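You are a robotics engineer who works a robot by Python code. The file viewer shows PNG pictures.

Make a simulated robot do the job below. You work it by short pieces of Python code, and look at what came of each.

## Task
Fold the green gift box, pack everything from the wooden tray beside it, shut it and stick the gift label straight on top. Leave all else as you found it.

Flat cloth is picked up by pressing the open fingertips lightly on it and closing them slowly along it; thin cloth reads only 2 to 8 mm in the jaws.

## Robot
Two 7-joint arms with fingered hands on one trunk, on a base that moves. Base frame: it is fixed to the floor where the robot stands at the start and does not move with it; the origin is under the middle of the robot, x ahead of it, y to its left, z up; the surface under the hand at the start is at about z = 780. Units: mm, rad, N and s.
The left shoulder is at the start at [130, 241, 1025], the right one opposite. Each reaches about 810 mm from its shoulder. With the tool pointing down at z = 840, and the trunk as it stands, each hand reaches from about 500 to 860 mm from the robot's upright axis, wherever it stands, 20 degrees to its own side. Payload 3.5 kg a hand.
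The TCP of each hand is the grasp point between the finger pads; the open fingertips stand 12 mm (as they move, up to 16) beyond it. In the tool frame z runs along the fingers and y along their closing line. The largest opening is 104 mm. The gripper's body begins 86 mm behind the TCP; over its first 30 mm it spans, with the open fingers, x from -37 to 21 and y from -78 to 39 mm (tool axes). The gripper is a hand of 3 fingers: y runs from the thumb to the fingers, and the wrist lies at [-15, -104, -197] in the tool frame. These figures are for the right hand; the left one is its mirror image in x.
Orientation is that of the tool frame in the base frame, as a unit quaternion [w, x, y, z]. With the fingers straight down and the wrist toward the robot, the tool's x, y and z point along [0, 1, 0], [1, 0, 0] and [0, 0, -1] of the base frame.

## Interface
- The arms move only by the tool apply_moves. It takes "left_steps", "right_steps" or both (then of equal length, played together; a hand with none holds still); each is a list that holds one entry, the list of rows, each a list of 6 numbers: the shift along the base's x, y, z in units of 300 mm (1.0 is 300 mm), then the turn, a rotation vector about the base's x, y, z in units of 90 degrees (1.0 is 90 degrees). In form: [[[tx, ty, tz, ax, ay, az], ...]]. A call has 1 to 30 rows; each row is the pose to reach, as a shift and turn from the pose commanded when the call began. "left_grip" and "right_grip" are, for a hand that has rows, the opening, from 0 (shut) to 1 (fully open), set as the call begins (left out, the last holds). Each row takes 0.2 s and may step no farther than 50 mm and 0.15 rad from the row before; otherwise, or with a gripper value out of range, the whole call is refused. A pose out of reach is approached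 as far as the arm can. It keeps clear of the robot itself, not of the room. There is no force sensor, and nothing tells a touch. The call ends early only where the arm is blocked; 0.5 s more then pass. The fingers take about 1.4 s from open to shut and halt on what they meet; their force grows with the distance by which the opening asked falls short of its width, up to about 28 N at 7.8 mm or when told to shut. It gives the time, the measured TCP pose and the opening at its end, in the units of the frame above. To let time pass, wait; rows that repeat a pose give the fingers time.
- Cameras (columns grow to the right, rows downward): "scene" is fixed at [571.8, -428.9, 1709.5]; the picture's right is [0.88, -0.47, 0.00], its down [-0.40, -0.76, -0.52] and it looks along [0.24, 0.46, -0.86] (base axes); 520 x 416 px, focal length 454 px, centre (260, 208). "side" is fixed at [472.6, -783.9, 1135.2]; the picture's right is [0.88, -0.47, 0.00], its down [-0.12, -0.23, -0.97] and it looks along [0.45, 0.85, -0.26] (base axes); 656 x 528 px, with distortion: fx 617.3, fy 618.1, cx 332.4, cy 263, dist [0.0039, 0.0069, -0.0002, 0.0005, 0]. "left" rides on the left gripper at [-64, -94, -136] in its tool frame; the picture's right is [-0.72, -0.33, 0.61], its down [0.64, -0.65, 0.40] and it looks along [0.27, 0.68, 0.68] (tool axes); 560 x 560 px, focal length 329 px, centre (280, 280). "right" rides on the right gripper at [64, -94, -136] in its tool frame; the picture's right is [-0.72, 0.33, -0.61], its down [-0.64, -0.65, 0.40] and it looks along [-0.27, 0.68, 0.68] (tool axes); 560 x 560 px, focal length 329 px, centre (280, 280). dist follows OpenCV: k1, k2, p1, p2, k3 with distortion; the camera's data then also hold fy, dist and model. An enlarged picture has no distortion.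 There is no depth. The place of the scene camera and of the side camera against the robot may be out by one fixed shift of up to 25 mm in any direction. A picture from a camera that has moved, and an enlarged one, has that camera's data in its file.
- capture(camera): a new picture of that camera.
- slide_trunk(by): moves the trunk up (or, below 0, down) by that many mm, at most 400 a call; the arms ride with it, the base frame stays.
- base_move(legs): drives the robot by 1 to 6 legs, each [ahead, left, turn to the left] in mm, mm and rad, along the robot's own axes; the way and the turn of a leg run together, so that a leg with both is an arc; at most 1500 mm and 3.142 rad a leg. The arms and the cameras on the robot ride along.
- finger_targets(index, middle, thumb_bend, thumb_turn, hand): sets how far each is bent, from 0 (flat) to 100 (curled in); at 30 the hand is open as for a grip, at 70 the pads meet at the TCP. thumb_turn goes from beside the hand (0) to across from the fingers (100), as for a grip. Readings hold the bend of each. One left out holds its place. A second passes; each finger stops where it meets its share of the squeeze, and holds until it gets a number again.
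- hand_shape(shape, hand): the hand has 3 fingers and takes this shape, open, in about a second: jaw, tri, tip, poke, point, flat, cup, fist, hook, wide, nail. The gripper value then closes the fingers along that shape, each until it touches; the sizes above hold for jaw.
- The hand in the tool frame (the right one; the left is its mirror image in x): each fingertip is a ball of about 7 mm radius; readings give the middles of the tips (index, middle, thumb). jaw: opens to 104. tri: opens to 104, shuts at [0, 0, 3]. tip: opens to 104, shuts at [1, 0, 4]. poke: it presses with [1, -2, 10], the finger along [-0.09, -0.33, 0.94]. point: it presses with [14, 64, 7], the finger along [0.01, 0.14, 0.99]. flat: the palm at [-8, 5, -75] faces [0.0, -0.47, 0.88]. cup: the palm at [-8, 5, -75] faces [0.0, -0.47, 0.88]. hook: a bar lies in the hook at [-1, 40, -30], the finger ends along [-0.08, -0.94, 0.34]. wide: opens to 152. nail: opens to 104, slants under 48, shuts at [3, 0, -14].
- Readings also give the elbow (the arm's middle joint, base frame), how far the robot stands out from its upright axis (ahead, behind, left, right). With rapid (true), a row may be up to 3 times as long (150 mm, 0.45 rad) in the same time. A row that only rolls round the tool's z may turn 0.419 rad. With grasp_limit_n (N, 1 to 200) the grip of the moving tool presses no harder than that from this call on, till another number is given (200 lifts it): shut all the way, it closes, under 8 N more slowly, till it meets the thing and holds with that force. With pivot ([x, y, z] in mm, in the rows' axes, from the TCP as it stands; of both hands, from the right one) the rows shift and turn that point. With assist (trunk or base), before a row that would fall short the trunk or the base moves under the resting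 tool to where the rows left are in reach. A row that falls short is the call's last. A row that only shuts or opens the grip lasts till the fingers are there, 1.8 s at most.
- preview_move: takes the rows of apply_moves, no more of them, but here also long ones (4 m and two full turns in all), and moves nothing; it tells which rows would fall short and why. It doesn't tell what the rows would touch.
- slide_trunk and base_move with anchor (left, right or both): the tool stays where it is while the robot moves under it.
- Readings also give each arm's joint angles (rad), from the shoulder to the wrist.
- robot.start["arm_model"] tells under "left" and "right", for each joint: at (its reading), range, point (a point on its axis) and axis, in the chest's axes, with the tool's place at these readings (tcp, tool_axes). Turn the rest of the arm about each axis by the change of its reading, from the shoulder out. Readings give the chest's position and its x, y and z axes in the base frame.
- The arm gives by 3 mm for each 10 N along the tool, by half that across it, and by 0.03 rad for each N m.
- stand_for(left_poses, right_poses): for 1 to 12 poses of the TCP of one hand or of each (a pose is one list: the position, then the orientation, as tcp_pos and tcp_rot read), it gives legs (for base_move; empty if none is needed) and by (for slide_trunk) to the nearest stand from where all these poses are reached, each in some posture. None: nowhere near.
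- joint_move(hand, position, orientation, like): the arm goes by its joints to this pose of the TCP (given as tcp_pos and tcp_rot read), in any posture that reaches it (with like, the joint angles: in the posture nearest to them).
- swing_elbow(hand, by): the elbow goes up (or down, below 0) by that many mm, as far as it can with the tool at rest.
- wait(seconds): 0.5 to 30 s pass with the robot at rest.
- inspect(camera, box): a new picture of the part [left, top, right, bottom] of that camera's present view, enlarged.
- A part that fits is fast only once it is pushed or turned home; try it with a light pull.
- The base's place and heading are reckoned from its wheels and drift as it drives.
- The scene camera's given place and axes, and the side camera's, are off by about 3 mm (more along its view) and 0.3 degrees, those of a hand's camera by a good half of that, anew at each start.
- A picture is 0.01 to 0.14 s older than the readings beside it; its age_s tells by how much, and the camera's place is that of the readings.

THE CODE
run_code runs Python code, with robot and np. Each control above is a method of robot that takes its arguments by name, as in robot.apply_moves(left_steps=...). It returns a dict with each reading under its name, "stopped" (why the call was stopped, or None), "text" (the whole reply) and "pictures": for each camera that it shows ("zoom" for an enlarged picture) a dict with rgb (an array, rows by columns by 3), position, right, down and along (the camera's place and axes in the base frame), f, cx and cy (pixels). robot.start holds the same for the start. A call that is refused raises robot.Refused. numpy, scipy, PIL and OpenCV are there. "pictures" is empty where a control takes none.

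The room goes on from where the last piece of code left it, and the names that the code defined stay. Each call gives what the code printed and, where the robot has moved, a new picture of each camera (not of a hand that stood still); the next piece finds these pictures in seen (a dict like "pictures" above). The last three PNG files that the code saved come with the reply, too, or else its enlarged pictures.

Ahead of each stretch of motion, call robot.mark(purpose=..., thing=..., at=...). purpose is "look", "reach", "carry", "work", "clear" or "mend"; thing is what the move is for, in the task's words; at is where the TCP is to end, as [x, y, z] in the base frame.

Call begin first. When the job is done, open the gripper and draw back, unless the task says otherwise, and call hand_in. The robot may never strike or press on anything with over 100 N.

Request:
begin()

```text
The code runs in /workdir/runs/start0.
time: 0.0
left_tcp_pos: [474.6, 296.4, 991.0]
left_tcp_rot: [0.0, 0.706, 0.708, 0.0]
left_opening: 103.5
left_shape: jaw
left_bend: [30.0, 30.0, 30.0, 97.0]
left_fingertips: [[-6.4, 57.6, 2.9], [10.6, 58.8, 4.0], [-0.1, -58.7, 2.5]]
left_joint angles: [1.518, 1.031, -0.415, 2.26, 1.333, -2.011, 0.895]
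left_elbow: [292.9, 493.4, 989.9]
right_tcp_pos: [548.4, -100.6, 974.0]
right_tcp_rot: [0.0, 0.707, 0.707, 0.0]
right_opening: 103.5
right_shape: jaw
right_bend: [30.0, 30.0, 30.0, 97.0]
right_fingertips: [[5.6, 58.4, 2.9], [-10.9, 59.3, 4.0], [0.4, -59.2, 2.1]]
right_joint angles: [1.796, 0.442, -0.946, 1.976, 1.016, -2.011, 1.196]
right_elbow: [412.6, -349.8, 1017.2]
trunk travel left (down, up): [-125.0, 629.0]
robot x, y, heading: [-2.1, -2.6, 0.004]
stands out: [624.0, 240.0, 570.0, 419.0]
chest position: [111.6, -1.5, 1030.2]
chest axes: [[0.9513, 0.0, -0.3082], [0.0, 1.0, 0.0], [0.3082, 0.0, 0.9513]]
at 0 s; pictures: scene, right, left, side
```

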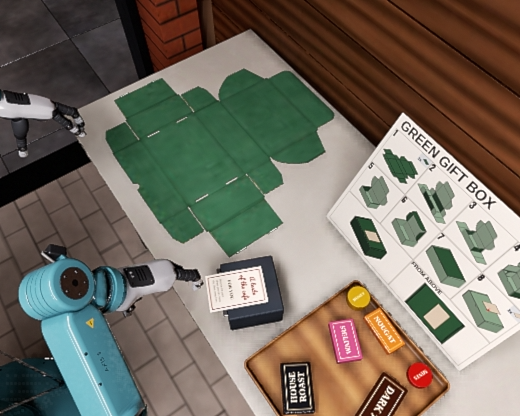

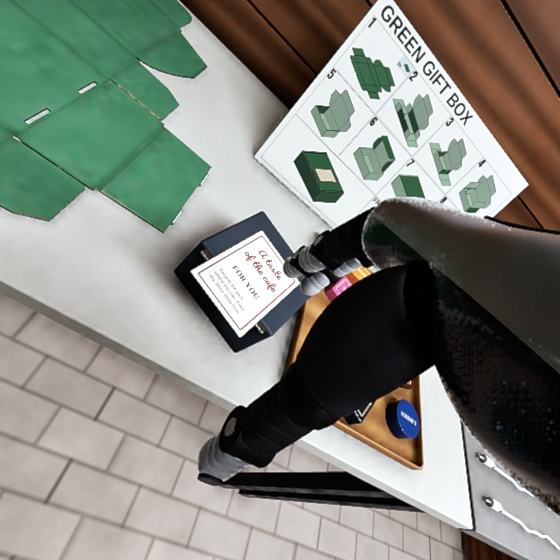

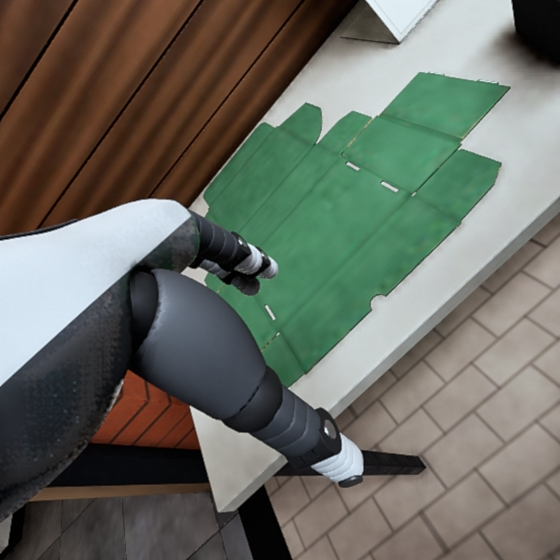

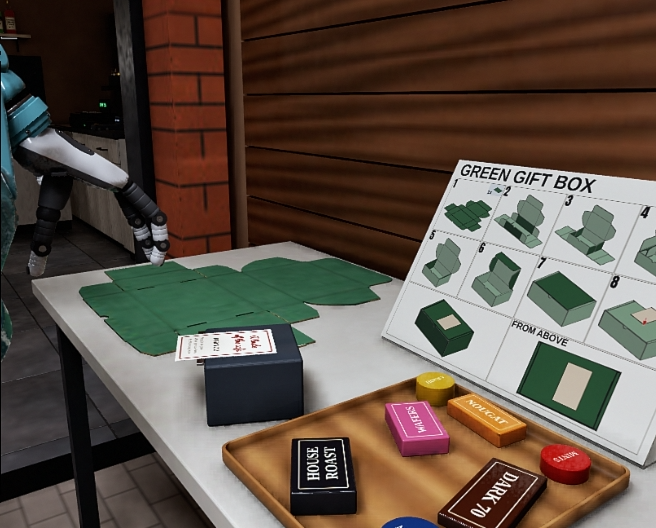

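```python
import numpy as np, cv2
from PIL import Image
print(robot.start.keys())
print(robot.start["arm_model"])
for k,v in robot.start["pictures"].items():
    print(k,{a:(b if a!='rgb' else b.shape) for a,b in v.items()})
r=robot.inspect(camera="side",box=[380,150,656,450])
r=robot.inspect(camera="scene",box=[320,105,520,375])
r=robot.inspect(camera="right",box=[250,0,530,240])
```

```text
dict_keys(['stopped', 'text', 'time', 'left_tcp_pos', 'left_tcp_rot', 'left_opening', 'left_shape', 'left_bend', 'left_fingertips', 'left_joint angles', 'left_elbow', 'right_tcp_pos', 'right_tcp_rot', 'right_opening', 'right_shape', 'right_bend', 'right_fingertips', 'right_joint angles', 'right_elbow', 'trunk travel left (down, up)', 'robot x, y, heading', 'stands out', 'chest position', 'chest axes', 'pictures', 'arm_model'])
{'left': {'at': [1.51913, 1.03166, -0.41556, 2.2609, 1.33326, -2.0101, 0.895], 'range': [[-1.15192, 2.96706], [-0.40143, 2.56563], [-2.56563, 2.56563], [0.03491, 2.51327], [-2.86234, 2.86234], [-2.00713, 2.00713], [-3.00197, 3.00197]], 'point': [[20.0, 173.5, 0.0], [20.0, 240.5, 0.0], [66.4, 318.2, -2.4], [185.9, 493.4, 17.7], [202.4, 445.7, 96.6], [198.0, 312.0, 230.6], [243.1, 312.0, 199.0]], 'axis': [[0.0, -1.0, 0.0], [0.0516, 0.0, 0.9987], [-0.5126, -0.8582, 0.0265], [0.7633, -0.4696, -0.4437], [0.0231, 0.7061, -0.7077], [-0.448, -0.6255, -0.6388], [-0.8187, 0.0, 0.5742]], 'slides': [False, False, False, False, False, False, False], 'tcp': [358.2, 296.9, 75.1], 'tool_axes': [[0.0, 1.0, 0.0], [0.9513, 0.0, 0.3083], [0.3083, 0.0, -0.9513]]}, 'right': {'at': [1.79577, 0.44087, -0.94579, 1.97641, 1.01613, -2.0101, 1.19555], 'range': [[-1.15192, 2.96706], [-0.40143, 2.56563], [-2.56563, 2.56563], [0.03491, 2.51327], [-2.86234, 2.86234], [-2.00713, 2.00713], [-3.00197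, 3.00197]], 'point': [[20.0, -173.5, 0.0], [20.0, -240.5, 0.0], [99.8, -279.1, 18.2], [291.8, -348.1, 79.4], [303.4, -276.0, 138.0], [273.5, -116.6, 235.6], [318.6, -116.6, 204.0]], 'axis': [[0.0, -1.0, 0.0], [0.223, 0.0, -0.9748], [0.8816, -0.4267, 0.2017], [-0.4242, -0.5292, 0.7349], [-0.1578, 0.8423, 0.5154], [0.5345, -0.366, 0.7618], [0.8186, 0.0, -0.5744]], 'slides': [False, False, False, False, False, False, False], 'tcp': [433.7, -101.5, 80.1], 'tool_axes': [[-0.0003, 1.0, -0.0005], [0.9514, 0.0004, 0.308], [0.308, -0.0004, -0.9514]]}}
scene {'position': array([ 571.8, -428.9, 1709.5]), 'right': array([ 0.8827, -0.4699,  0.    ]), 'down': array([-0.4026, -0.7564, -0.5154]), 'along': array([ 0.2422,  0.455 , -0.8569]), 'f': 453.6, 'cx': 260.0, 'cy': 208.0, 'age_s': 0.066, 'rgb': (416, 520, 3)}
right {'position': array([ 453.7,  -37.7, 1110.2]), 'right': array([ 0.3279, -0.7182,  0.6138]), 'down': array([-0.6519, -0.6422, -0.4031]), 'along': array([ 0.6836, -0.268 , -0.6788]), 'f': 328.7, 'cx': 280.0, 'cy': 280.0, 'age_s': 0.033, 'rgb': (560, 560, 3)}
left {'position': array([ 380.3,  232.5, 1128.3]), 'right': array([-0.3258, -0.7197, -0.6131]), 'down': array([-0.6536,  0.64  , -0.4039]), 'along': array([ 0.6831,  0.2691, -0.6789]), 'f': 328.7, 'cx': 280.0, 'cy': 280.0, 'age_s': 0.028, 'rgb': (560, 560, 3)}
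side {'position': array([ 472.6, -783.9, 1135.2]), 'right': array([ 0.8832, -0.4689,  0.    ]), 'down': array([-0.122 , -0.2298, -0.9656]), 'along': array([ 0.4528,  0.8528, -0.2601]), 'f': 617.3, 'cx': 332.4, 'cy': 263.0, 'fy': 618.1, 'dist': array([ 0.0039,  0.0069, -0.0002,  0.0005,  0.    ]), 'model': 'radial', 'age_s': 0.09, 'rgb': (528, 656, 3)}
at 0 s; pictures: 002_zoom.png, 003_zoom.png, 004_zoom.png
```

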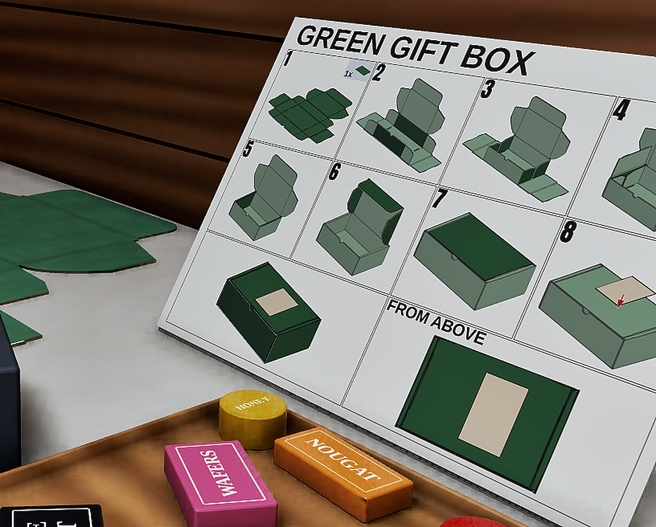

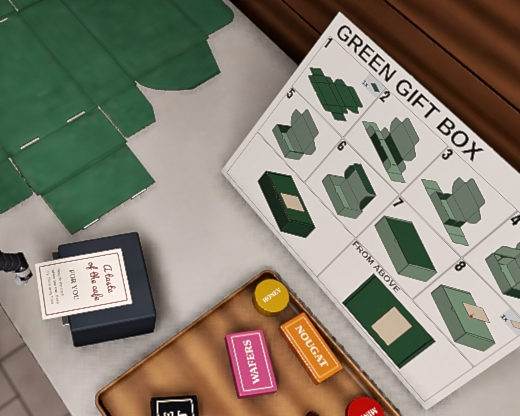

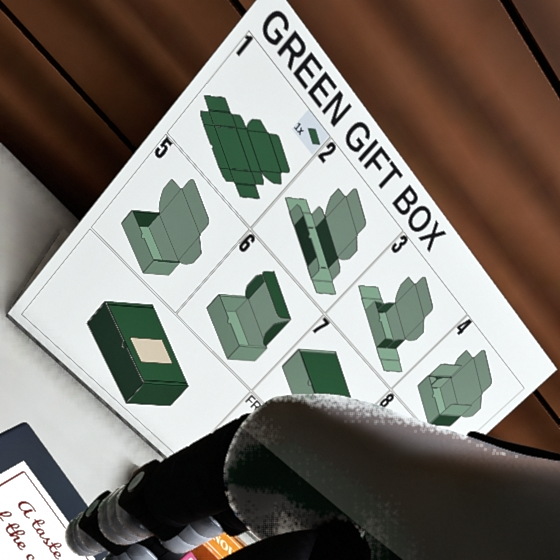

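```python
def zoom(cam,box,name=None,scale=1.5):
    r=robot.inspect(camera=cam,box=box)
    p=r["pictures"]["zoom"]
    if name:
        im=Image.fromarray(p["rgb"])
        im=im.resize((int(im.width*scale),int(im.height*scale)),Image.LANCZOS)
        im.save(name)
    return p
a=zoom("side",[485,180,575,255],"a.png")
a=zoom("side",[545,185,656,280],"b.png")
a=zoom("side",[415,225,535,315],"c.png")
```

```text
at 0 s; pictures: a.png, b.png, c.png
```

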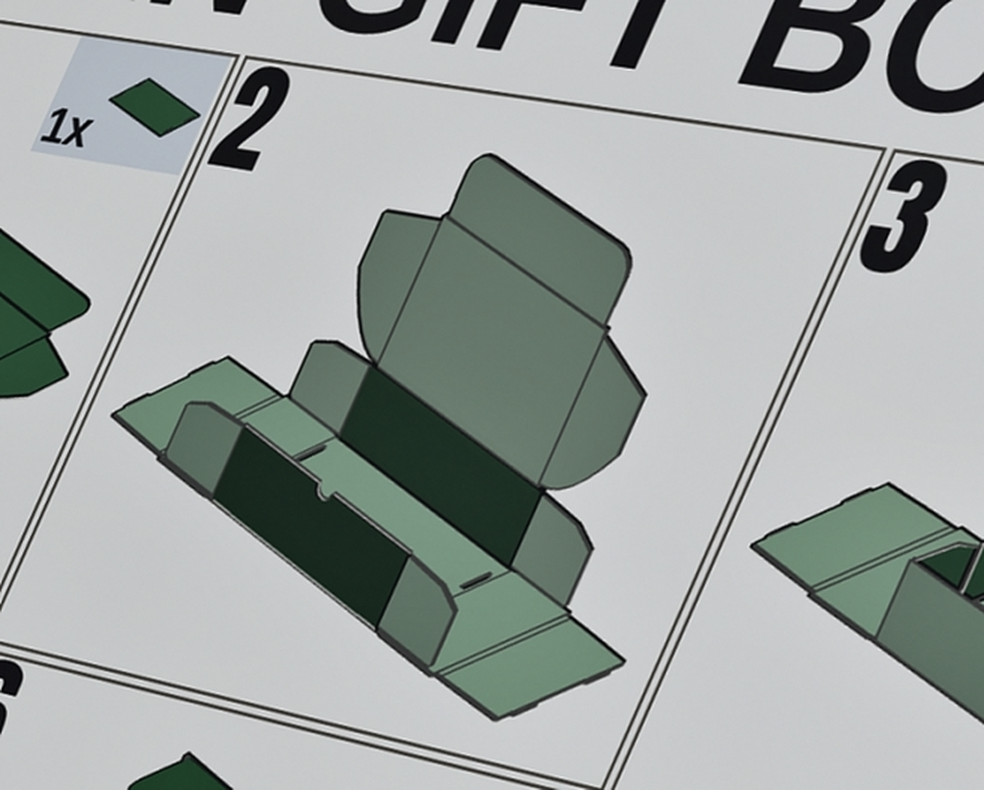

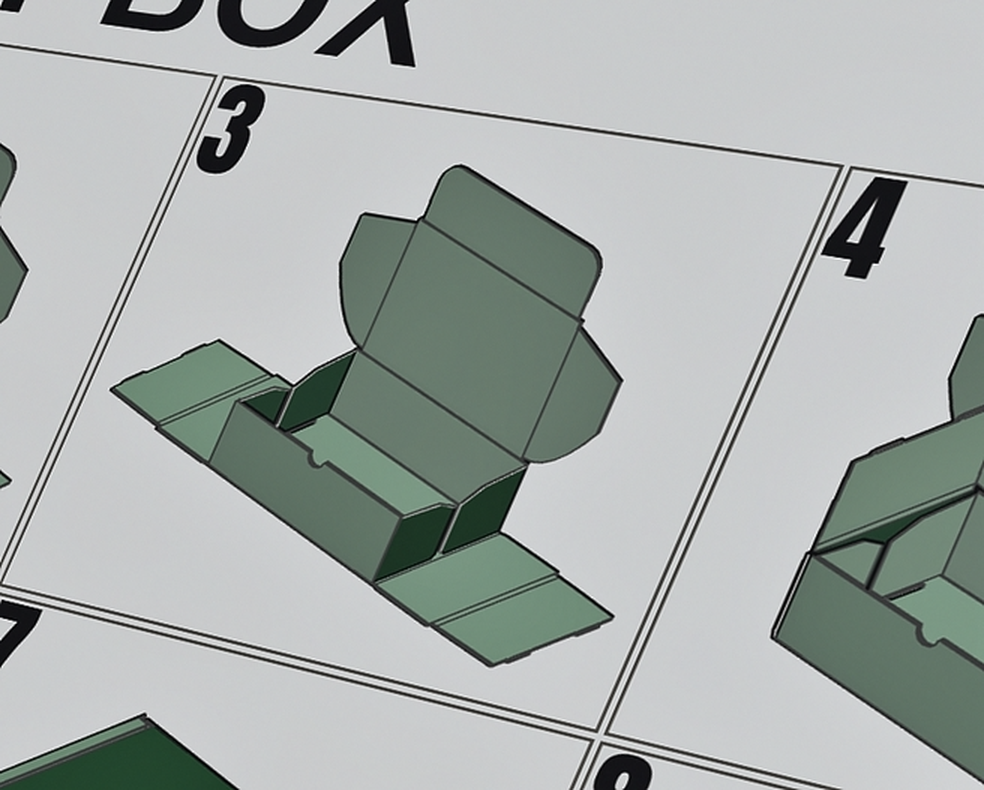

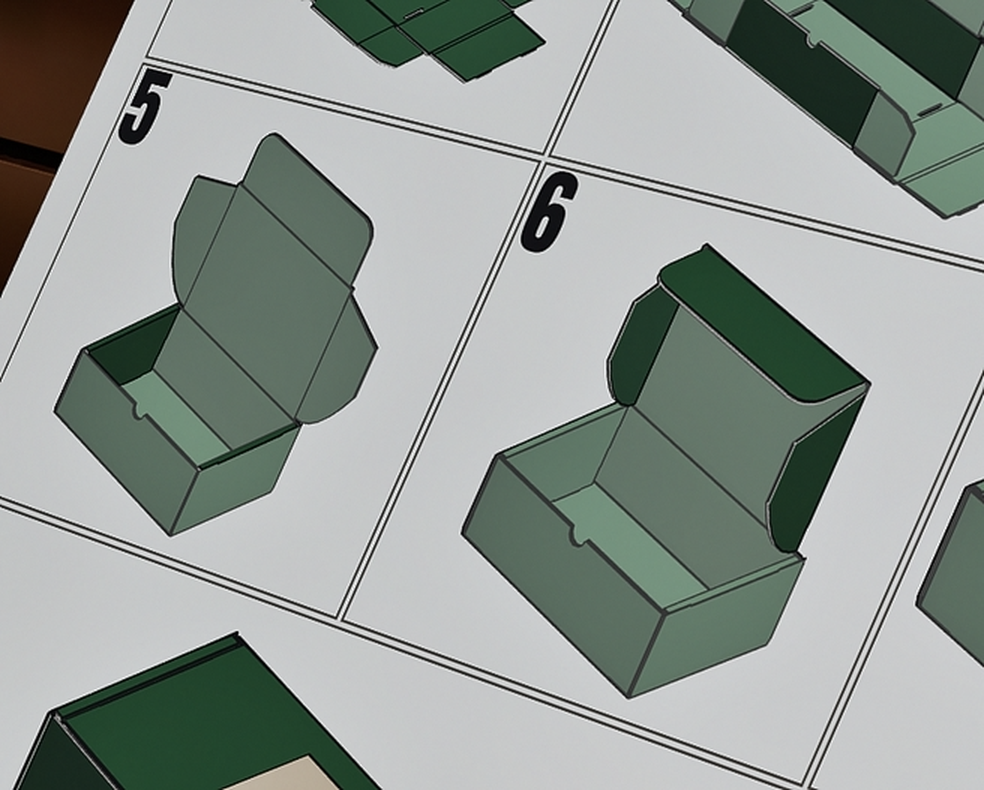

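```python
a=zoom("side",[500,250,656,440],"a.png")
a=zoom("scene",[90,55,345,265],"b.png",2)
a=zoom("right",[440,150,520,230],"c.png")
```

```text
at 0 s; pictures: a.png, b.png, c.png
```

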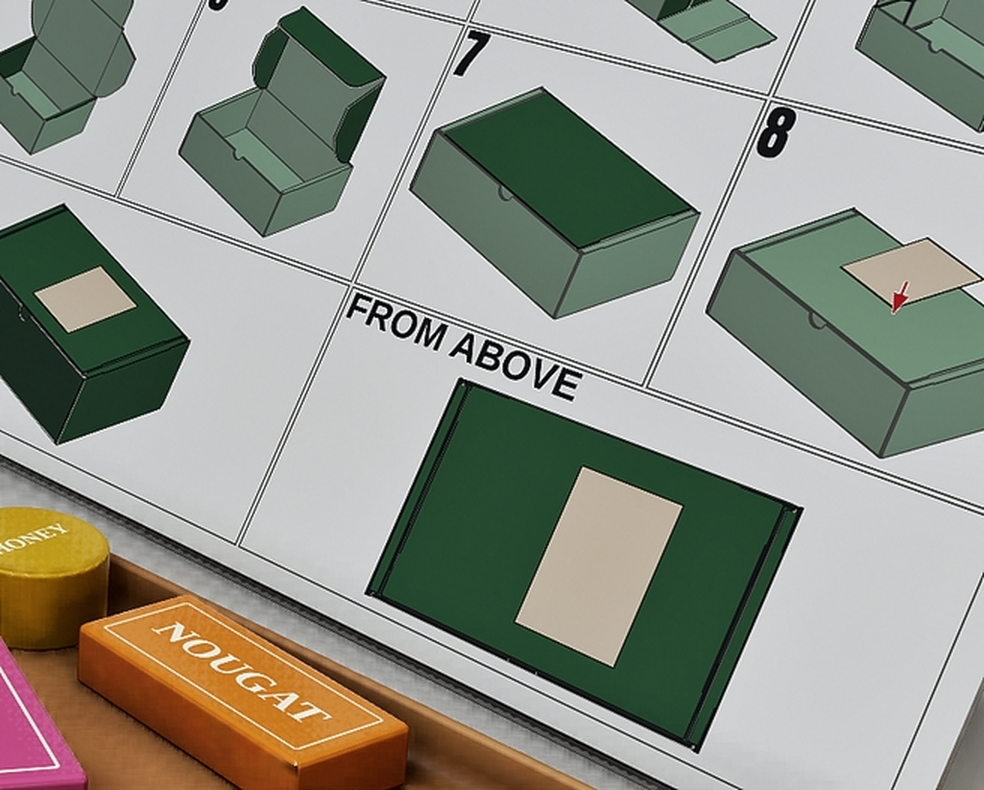

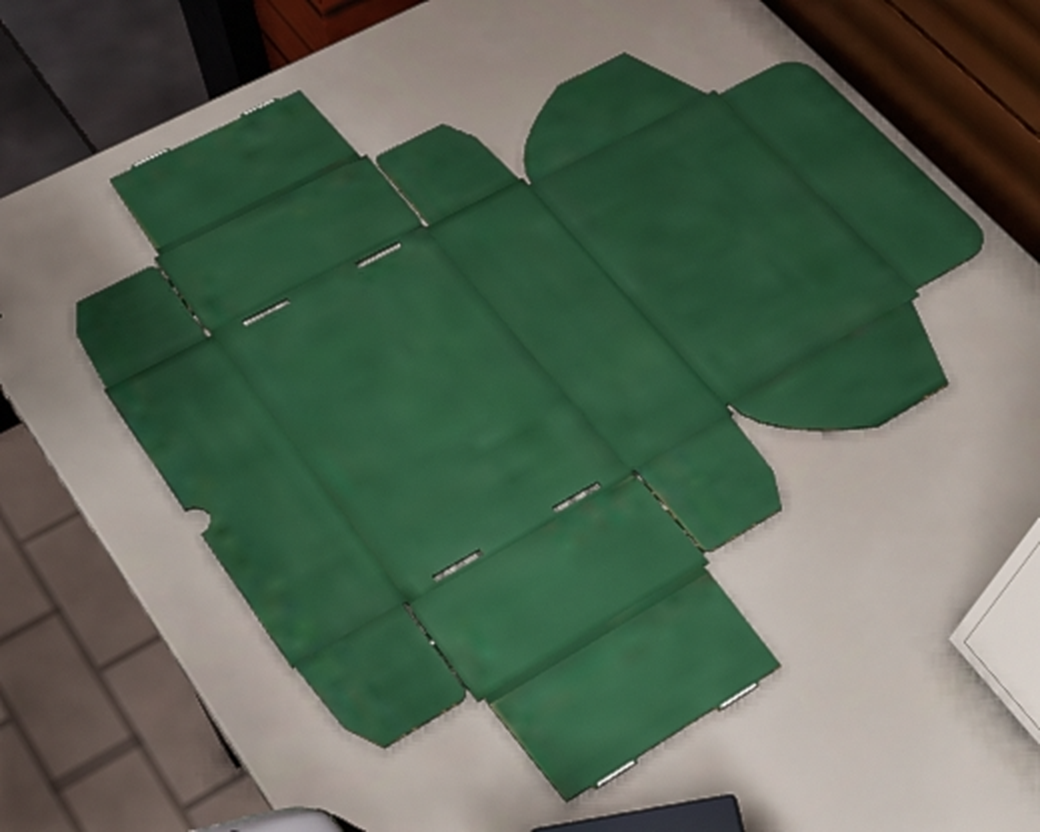

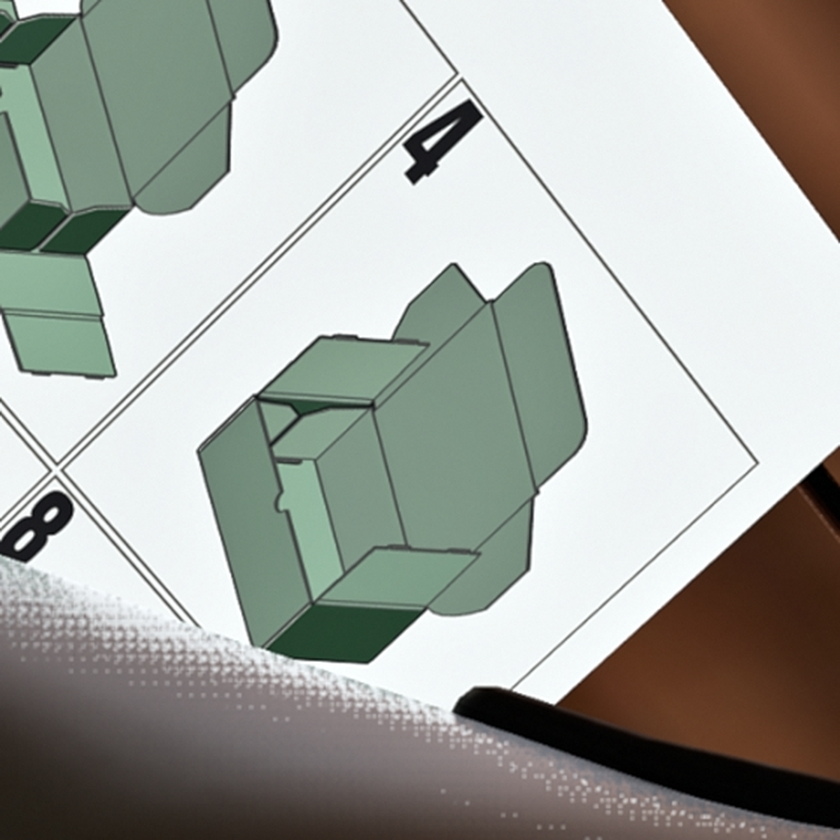

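```python
S=robot.start["pictures"]
def ray(p,u,v):
    d=p['along']+p['right']*(u-p['cx'])/p['f']+p['down']*(v-p['cy'])/p.get('fy',p['f'])
    return np.array(p['position'],float),d/np.linalg.norm(d)
def onz(p,u,v,z):
    o,d=ray(p,u,v); return o+d*(z-o[2])/d[2]
def proj(p,X):
    X=np.asarray(X,float)-p['position']
    w=X@p['along']
    return np.stack([p['cx']+p['f']*(X@p['right'])/w,p['cy']+p.get('fy',p['f'])*(X@p['down'])/w],-1)
def tri(obs):
    A=np.zeros((3,3));b=np.zeros(3)
    rs=[ray(*o) for o in obs]
    for o,d in rs:
        M=np.eye(3)-np.outer(d,d);A+=M;b+=M@o
    X=np.linalg.solve(A,b)
    return X,[round(float(np.linalg.norm(np.cross(X-o,d))),1) for o,d in rs]
def ortho(p,z,x0,x1,y0,y1,s=2.0):
    # picture from above: up = +x, left = +y
    xs=np.arange(x1,x0,-1/s);ys=np.arange(y1,y0,-1/s)
    X,Y=np.meshgrid(xs,ys,indexing='ij')
    uv=proj(p,np.stack([X,Y,np.full_like(X,z)],-1)).astype(np.float32)
    return cv2.remap(p['rgb'],uv[...,0]-0.5,uv[...,1]-0.5,cv2.INTER_CUBIC)
def grid(im,x0,x1,y0,y1,s=2.0,step=50):
    im=np.ascontiguousarray(im.copy())
    for x in np.arange(np.ceil(x0/step)*step,x1,step):
        r=int(round((x1-x)*s)); ov=im.copy(); cv2.line(ov,(0,r),(im.shape[1],r),(255,255,0),1); im=cv2.addWeighted(ov,.35,im,.65,0); cv2.putText(im,str(int(x)),(2,r-2),0,0.4,(255,0,0),1)
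    for y in np.arange(np.ceil(y0/step)*step,y1,step):
        c=int(round((y1-y)*s)); ov=im.copy(); cv2.line(ov,(c,0),(c,im.shape[0]),(255,255,0),1); im=cv2.addWeighted(ov,.35,im,.65,0); cv2.putText(im,str(int(y)),(c+2,12),0,0.4,(255,0,0),1)
    return im
zl=zoom("left",[190,60,520,390],"a.png",2)
zr=zoom("right",[0,0,240,240],"b.png",2)
zs=zoom("side",[60,230,400,380],"c.png",2)
zc=zoom("scene",[90,55,345,265])
for z in (zl,zr,zs,zc): print({a:(b if a!='rgb' else b.shape) for a,b in z.items()})
```

```text
{'position': array([ 380.3,  232.5, 1128.3]), 'right': array([-0.3258, -0.7197, -0.6131]), 'down': array([-0.6536,  0.64  , -0.4039]), 'along': array([ 0.6831,  0.2691, -0.6789]), 'f': 557.9, 'cx': 152.7, 'cy': 373.3, 'age_s': 0.028, 'rgb': (560, 560, 3)}
{'position': array([ 453.7,  -37.7, 1110.2]), 'right': array([ 0.3279, -0.7182,  0.6138]), 'down': array([-0.6519, -0.6422, -0.4031]), 'along': array([ 0.6836, -0.268 , -0.6788]), 'f': 767.1, 'cx': 653.3, 'cy': 653.3, 'age_s': 0.033, 'rgb': (560, 560, 3)}
{'position': array([ 472.6, -783.9, 1135.2]), 'right': array([ 0.8832, -0.4689,  0.    ]), 'down': array([-0.122 , -0.2298, -0.9656]), 'along': array([ 0.4528,  0.8528, -0.2601]), 'f': 1191.3, 'cx': 525.5, 'cy': 182.6, 'age_s': 0.09, 'rgb': (527, 656, 3)}
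{'position': array([ 571.8, -428.9, 1709.5]), 'right': array([ 0.8827, -0.4699,  0.    ]), 'down': array([-0.4026, -0.7564, -0.5154]), 'along': array([ 0.2422,  0.455 , -0.8569]), 'f': 898.6, 'cx': 344.2, 'cy': 303.1, 'age_s': 0.066, 'rgb': (416, 520, 3)}
at 0 s; pictures: a.png, b.png, c.png
```

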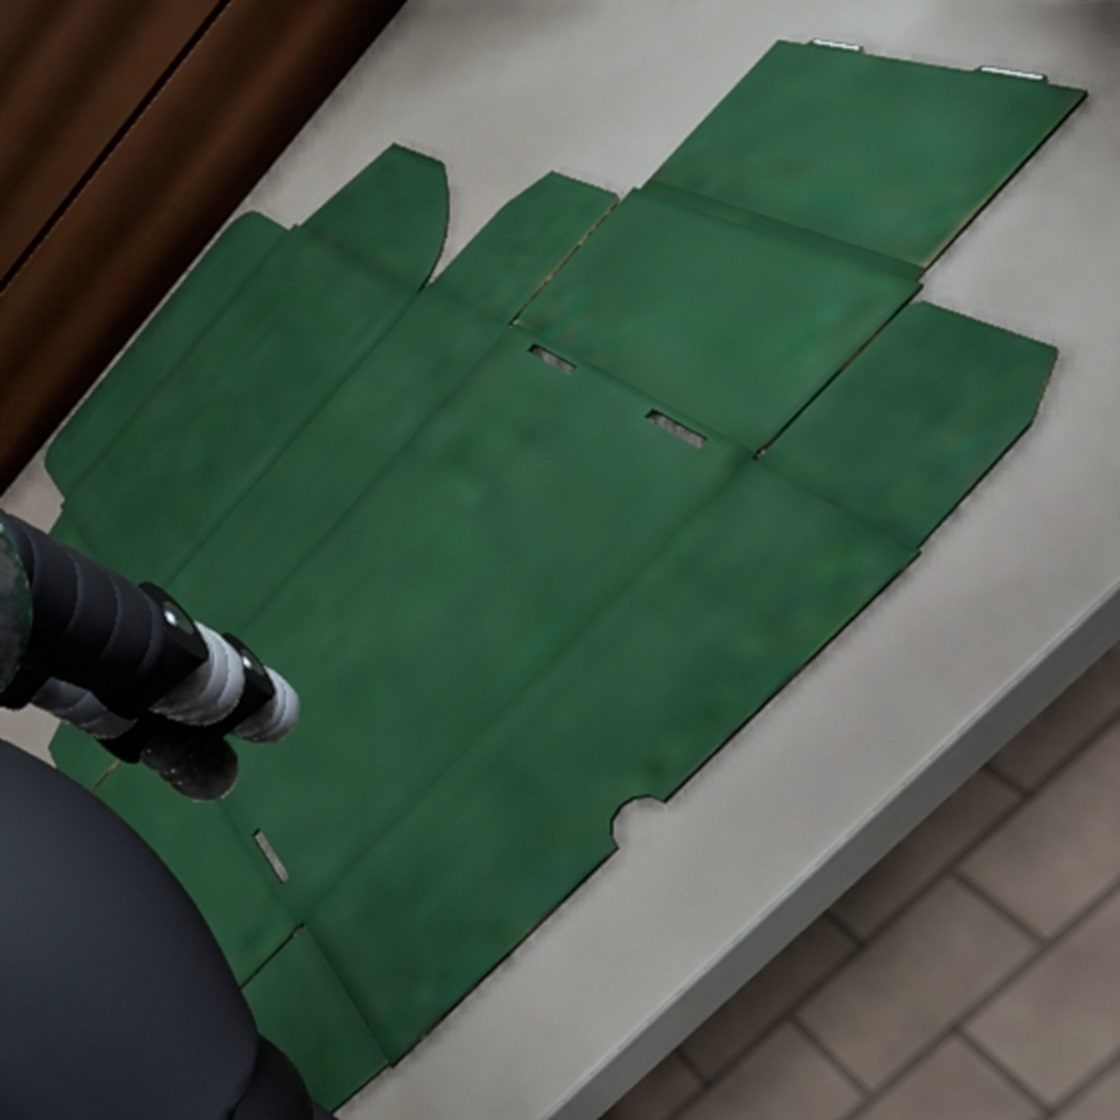

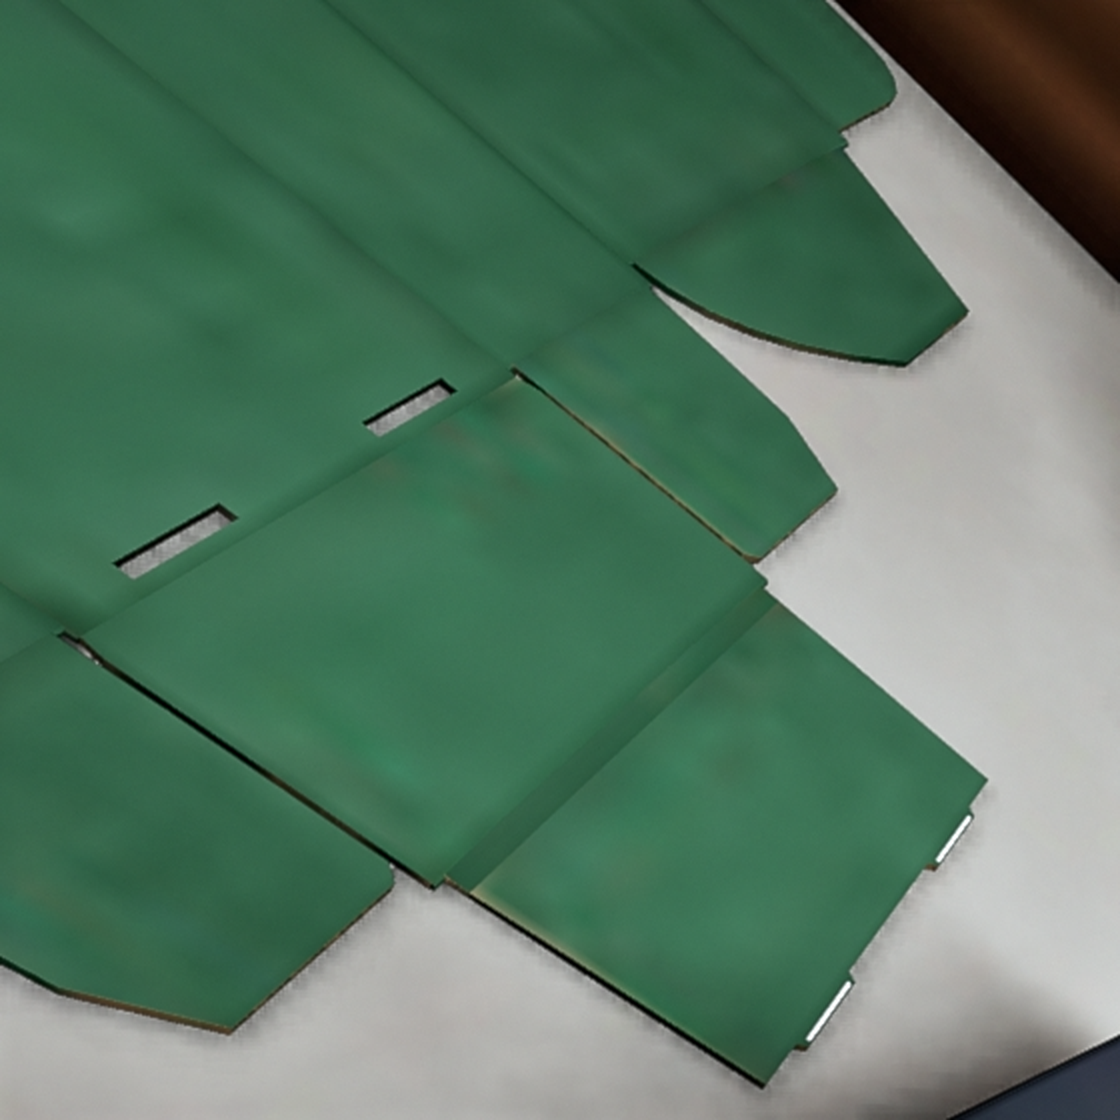

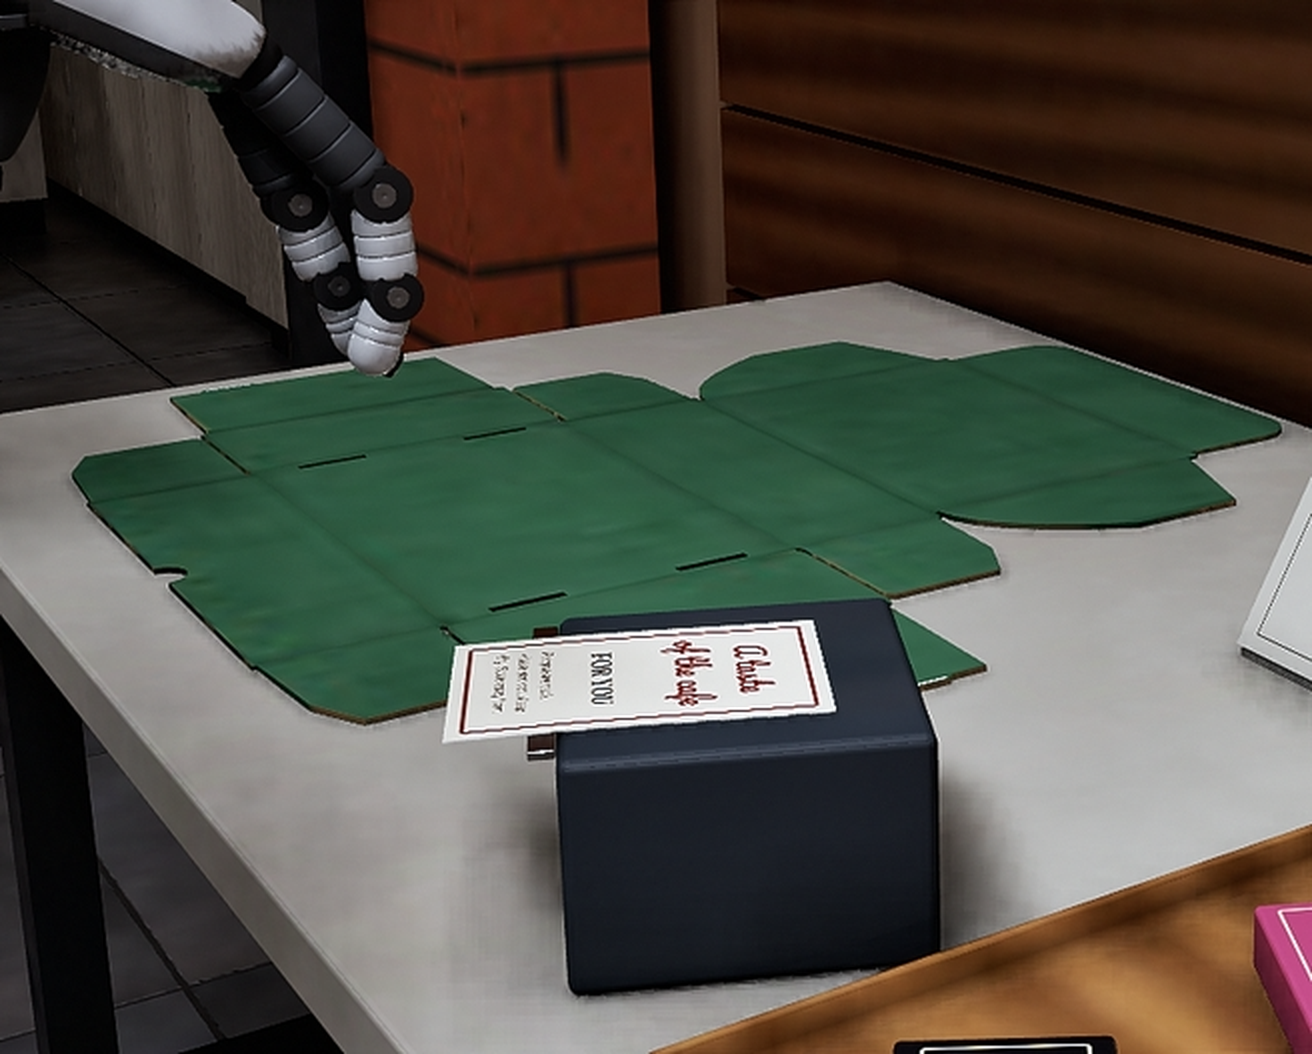

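```python
pts={
'inR_front':dict(l=(1087,90),r=(764,1083),c=(567,800)),
'inR_back':dict(l=(779,40),r=(988,780),c=(780,665),s=(987,666)),
'slotRF':dict(l=(676,428),r=(176,542),c=(457,565),s=(528,602)),
'slotRB':dict(l=(552,359),r=(409,408),c=(576,497),s=(712,562)),
'earFR':dict(l=(1056,348),r=(231,1027),c=(386,746),s=(365,718)),
'earBR':dict(l=(553,171),r=(837,489),c=(781,509),s=(999,570)),
'wingR':dict(l=(394,143),r=(968,311),c=(947,382),s=(1235,500)),
'outR_front':dict(l=(922,284),r=(434,885),c=(478,701)),
'outR_back':dict(l=(633,188),r=(768,582),c=(708,563)),
'slotLF':dict(l=(271,856),c=(266,312),s=(333,462)),
'frontR':dict(l=(920,551),c=(294,667),s=(252,667)),
'frontL':dict(l=(393,1064),c=(106,389),s=(88,503)),
'lidR':dict(l=(300,225),r=(848,146),c=(918,293),s=(1198,457)),
}
Z=dict(l=zl,r=zr,c=zc,s=zs)
for k,d in pts.items():
    h=[(Z[c],u/2,v/2) for c,(u,v) in d.items() if c in 'lr']
    f=[(Z[c],u/2,v/2) for c,(u,v) in d.items() if c in 'cs']
    print(k, 'hand',[np.round(x,1) for x in tri(h)] if len(h)>1 else None,'fixed',[np.round(x,1) for x in tri(f)] if len(f)>1 else None)
    print('    ',{c:np.round(onz(Z[c],u/2,v/2,782)[:2],1) for c,(u,v) in d.items()})
```

```text
inR_front hand [array([709.1,  -7. , 787.4]), array([0.1, 0.1])] fixed None
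     {'l': array([714.2, -10.8]), 'r': array([713.5,  -6.5]), 'c': array([713.3, -17.1])}
inR_back hand [array([860.2,  11.5, 786.5]), array([0.2, 0.2])] fixed [array([864.3,   6.3, 774.2]), array([0.8, 0.8])]
     {'l': array([866.1,   8.7]), 'r': array([866.1,  12.2]), 'c': array([862.7,   2.4]), 's': array([855.1, -10.6])}
slotRF hand [array([720.2, 164.5, 786.4]), array([0.4, 0.4])] fixed [array([723.4, 160.8, 774.5]), array([0.8, 0.8])]
     {'l': array([724. , 163.6]), 'r': array([724.3, 167.4]), 'c': array([723. , 155.9]), 's': array([717.4, 141.5])}
slotRB hand [array([806.1, 175.5, 786.3]), array([0.3, 0.3])] fixed [array([810.3, 172.2, 774.3]), array([1.1, 1.1])]
     {'l': array([810.9, 174.8]), 'r': array([811.3, 178.6]), 'c': array([809.4, 166.9]), 's': array([802.1, 152. ])}
earFR hand [array([632.3,  72.4, 786.5]), array([0.3, 0.3])] fixed [array([635.1,  66.2, 775.7]), array([1.7, 1.7])]
     {'l': array([635.3,  70.3]), 'r': array([635.1,  74. ]), 'c': array([636.3,  62.5]), 's': array([630.7,  51.9])}
earBR hand [array([914.9, 108.1, 786.6]), array([0.4, 0.4])] fixed [array([919.7, 104. , 773.9]), array([1.5, 1.5])]
     {'l': array([921.5, 106.5]), 'r': array([922.3, 110.4]), 'c': array([918. ,  98.8]), 's': array([908.1,  84.2])}
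wingR hand [array([1059.6,  142.3,  786.3]), array([0.1, 0.1])] fixed [array([1066. ,  140.9,  772.9]), array([1.5, 1.5])]
     {'l': array([1067.9,  141.2]), 'r': array([1067.9,  144.8]), 'c': array([1062.6,  134.8]), 's': array([1049.5,  117.9])}
outR_front hand [array([692. ,  74.1, 786.4]), array([0.4, 0.4])] fixed None
     {'l': array([695.6,  72. ]), 'r': array([695.7,  75.7]), 'c': array([695.2,  64.3])}
outR_back hand [array([858.7,  95.1, 784.8]), array([0., 0.])] fixed None
     {'l': array([862.6,  94. ]), 'r': array([862.3,  96.3]), 'c': array([859. ,  85.2])}
slotLF hand None fixed [array([693. , 406.6, 773.2]), array([0.8, 0.8])]
     {'l': array([691.7, 407.7]), 'c': array([692.6, 398.6]), 's': array([687. , 378.1])}
frontR hand None fixed [array([607.4, 141. , 774.4]), array([1.7, 1.7])]
     {'l': array([606.7, 144.8]), 'c': array([608.8, 136. ]), 's': array([603. , 122.1])}
frontL hand None fixed [array([575.9, 394.8, 773.1]), array([1.6, 1.6])]
     {'l': array([574.3, 394.8]), 'c': array([577.4, 386.6]), 's': array([571.8, 366.5])}
lidR hand [array([1080.5,  213.8,  785.1]), array([1.1, 1.1])] fixed [array([1091.1,  216.7,  770.2]), array([1.3, 1.3])]
     {'l': array([1084.3,  213.6]), 'r': array([1088.9,  217. ]), 'c': array([1085.8,  208.1]), 's': array([1069.7,  184.3])}
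at 0 s; pictures: none, as the robot has not moved
```

```python
from scipy.optimize import least_squares
from scipy.spatial.transform import Rotation as Rot
ZB=786.3
W={}
for k,d in pts.items():
    h=[onz(Z[c],u/2,v/2,ZB) for c,(u,v) in d.items() if c in 'lr']
    W[k]=np.mean(h,0)
def corr(p,x):
    q=dict(p);R=Rot.from_rotvec(x[3:6]).as_matrix()
    q['position']=np.array(p['position'])+x[:3]
    for a in('right','down','along'): q[a]=R@p[a]
    return q
def res(x):
    out=[]
    for c,xx in(('c',np.r_[x[:3]+x[3:6],x[6:9]]),('s',np.r_[x[:3]+x[9:12],x[12:15]])):
        q=corr(Z[c],xx)
        for k,d in pts.items():
            if c in d: out+=list((proj(q,W[k])-np.array(d[c])/2)/1.0)
    out+=list(x[3:6]/3)+list(x[9:12]/3)+list(x[6:9]/0.005)+list(x[12:15]/0.005)
    return np.array(out)
so=least_squares(res,np.zeros(15));x=so.x
print(np.round(x,4),np.round(so.fun,1))
CORR={'scene':np.r_[x[:3]+x[3:6],x[6:9]],'side':np.r_[x[:3]+x[9:12],x[12:15]]}
def zoom(cam,box,name=None,scale=1.5):
    r=robot.inspect(camera=cam,box=[int(b) for b in box])
    p=r["pictures"]["zoom"]
    if cam in CORR: p=corr(p,CORR[cam])
    if name:
        im=Image.fromarray(p["rgb"])
        im=im.resize((int(im.width*scale),int(im.height*scale)),Image.LANCZOS)
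        im.save(name)
    return p
zc2=corr(zc,CORR['scene'])
Image.fromarray(grid(ortho(zc2,ZB,520,1180,-60,620,1.8),520,1180,-60,620,1.8)).save('a.png')
sc=corr(S['scene'],CORR['scene'])
Image.fromarray(grid(ortho(sc,783,450,1250,-650,700,0.9),450,1250,-650,700,0.9,100)).save('b.png')
Image.fromarray(grid(ortho(zl,ZB,520,1180,-60,620,1.8),520,1180,-60,620,1.8)).save('c.png')
```

```text
[ 1.91180e+00  1.05025e+01  9.06750e+00  2.46000e-01  2.30580e+00
 -1.01500e-01 -5.20000e-03  5.00000e-03  2.20000e-03 -2.46100e-01
 -2.30590e+00  1.01600e-01  3.00000e-04 -1.50000e-03  3.40000e-03] [-0.3 -0.5  0.6 -0.4  0.7 -0.2  0.3 -0.1 -0.6 -0.5  0.5 -0.7  1.1  0.3
 -0.1 -0.7  0.5 -1.1 -0.1  0.7 -1.3 -0.2 -0.4  1.5 -1.1  2.2 -0.4  0.1
  0.2  0.2 -0.   0.3  0.3  0.5  1.  -0.2  1.7  0.2 -0.8  0.  -0.5 -0.5
  0.3 -0.1 -1.8 -0.5  0.1  0.8 -0.  -0.1 -0.8  0.  -1.   1.   0.4  0.1
 -0.3  0.7]
at 0 s; pictures: a.png, b.png, c.png
```

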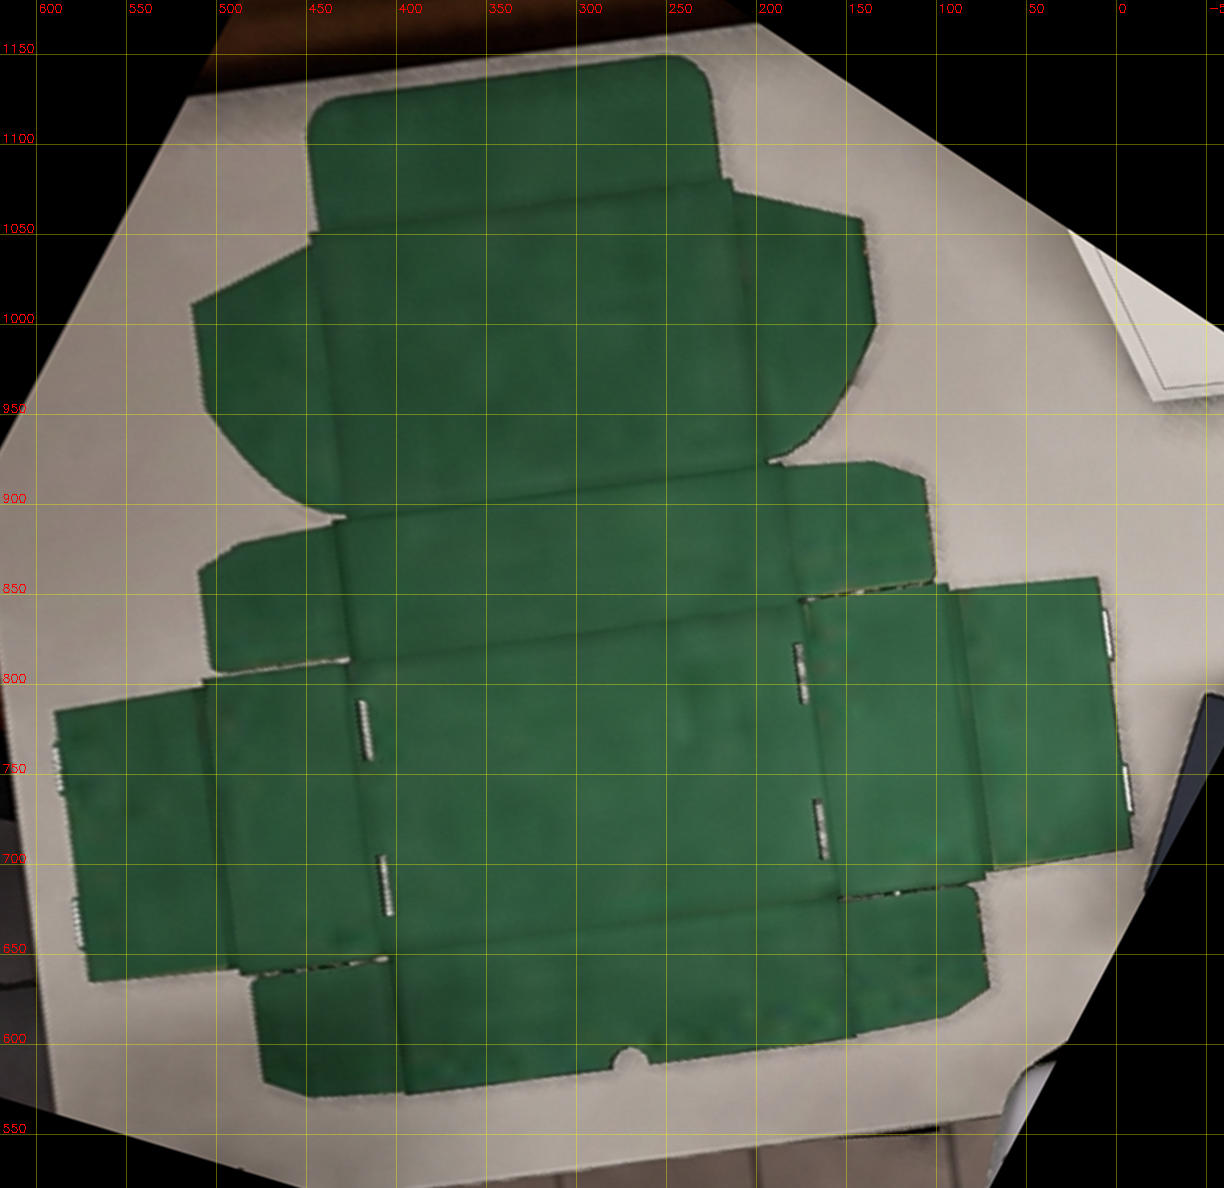

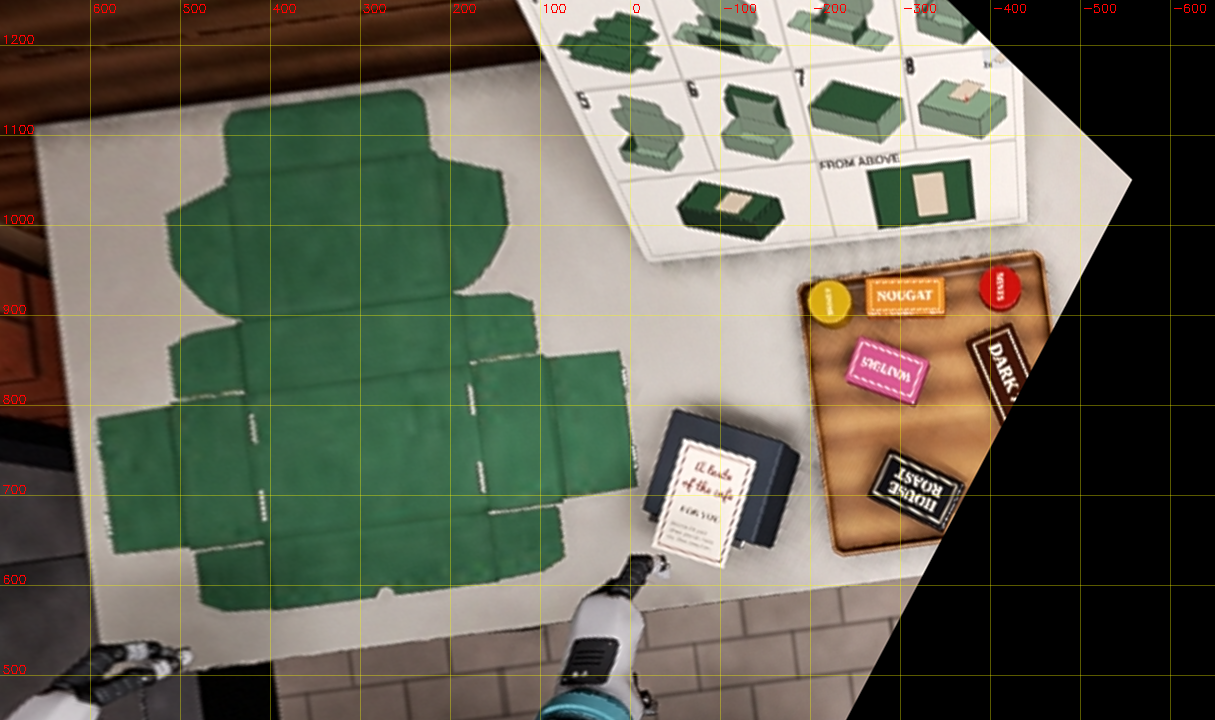

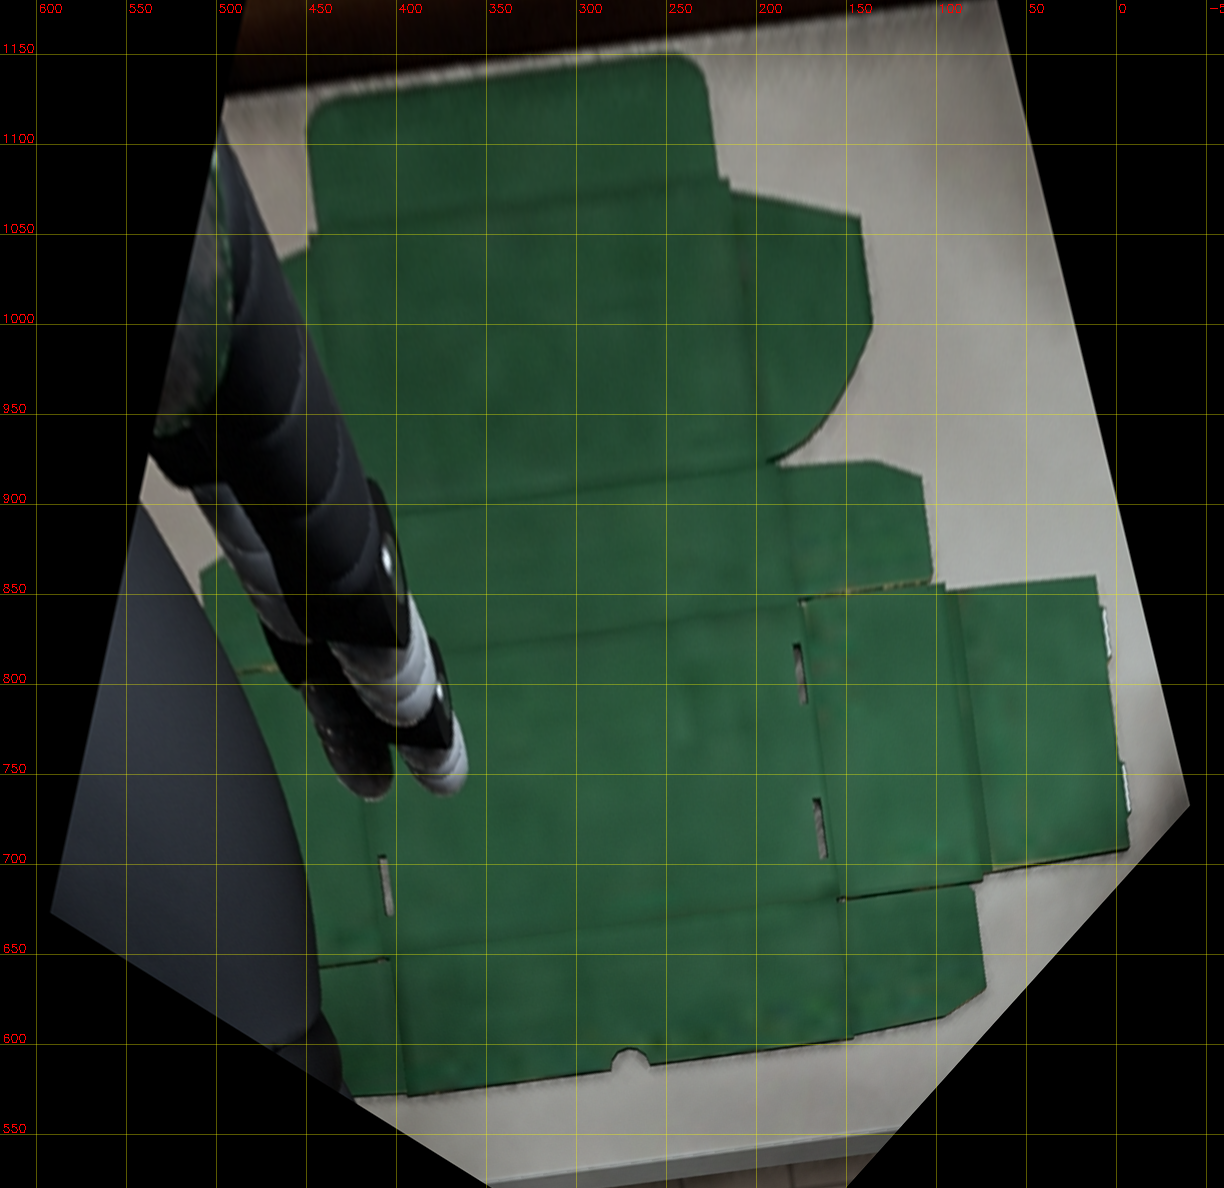

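```python
a=zoom("side",[120,195,200,275],"a.png")
a=zoom("side",[0,110,200,290],"b.png")
a=zoom("left",[290,405,385,500],"c.png")
```

```text
at 0 s; pictures: a.png, b.png, c.png
```

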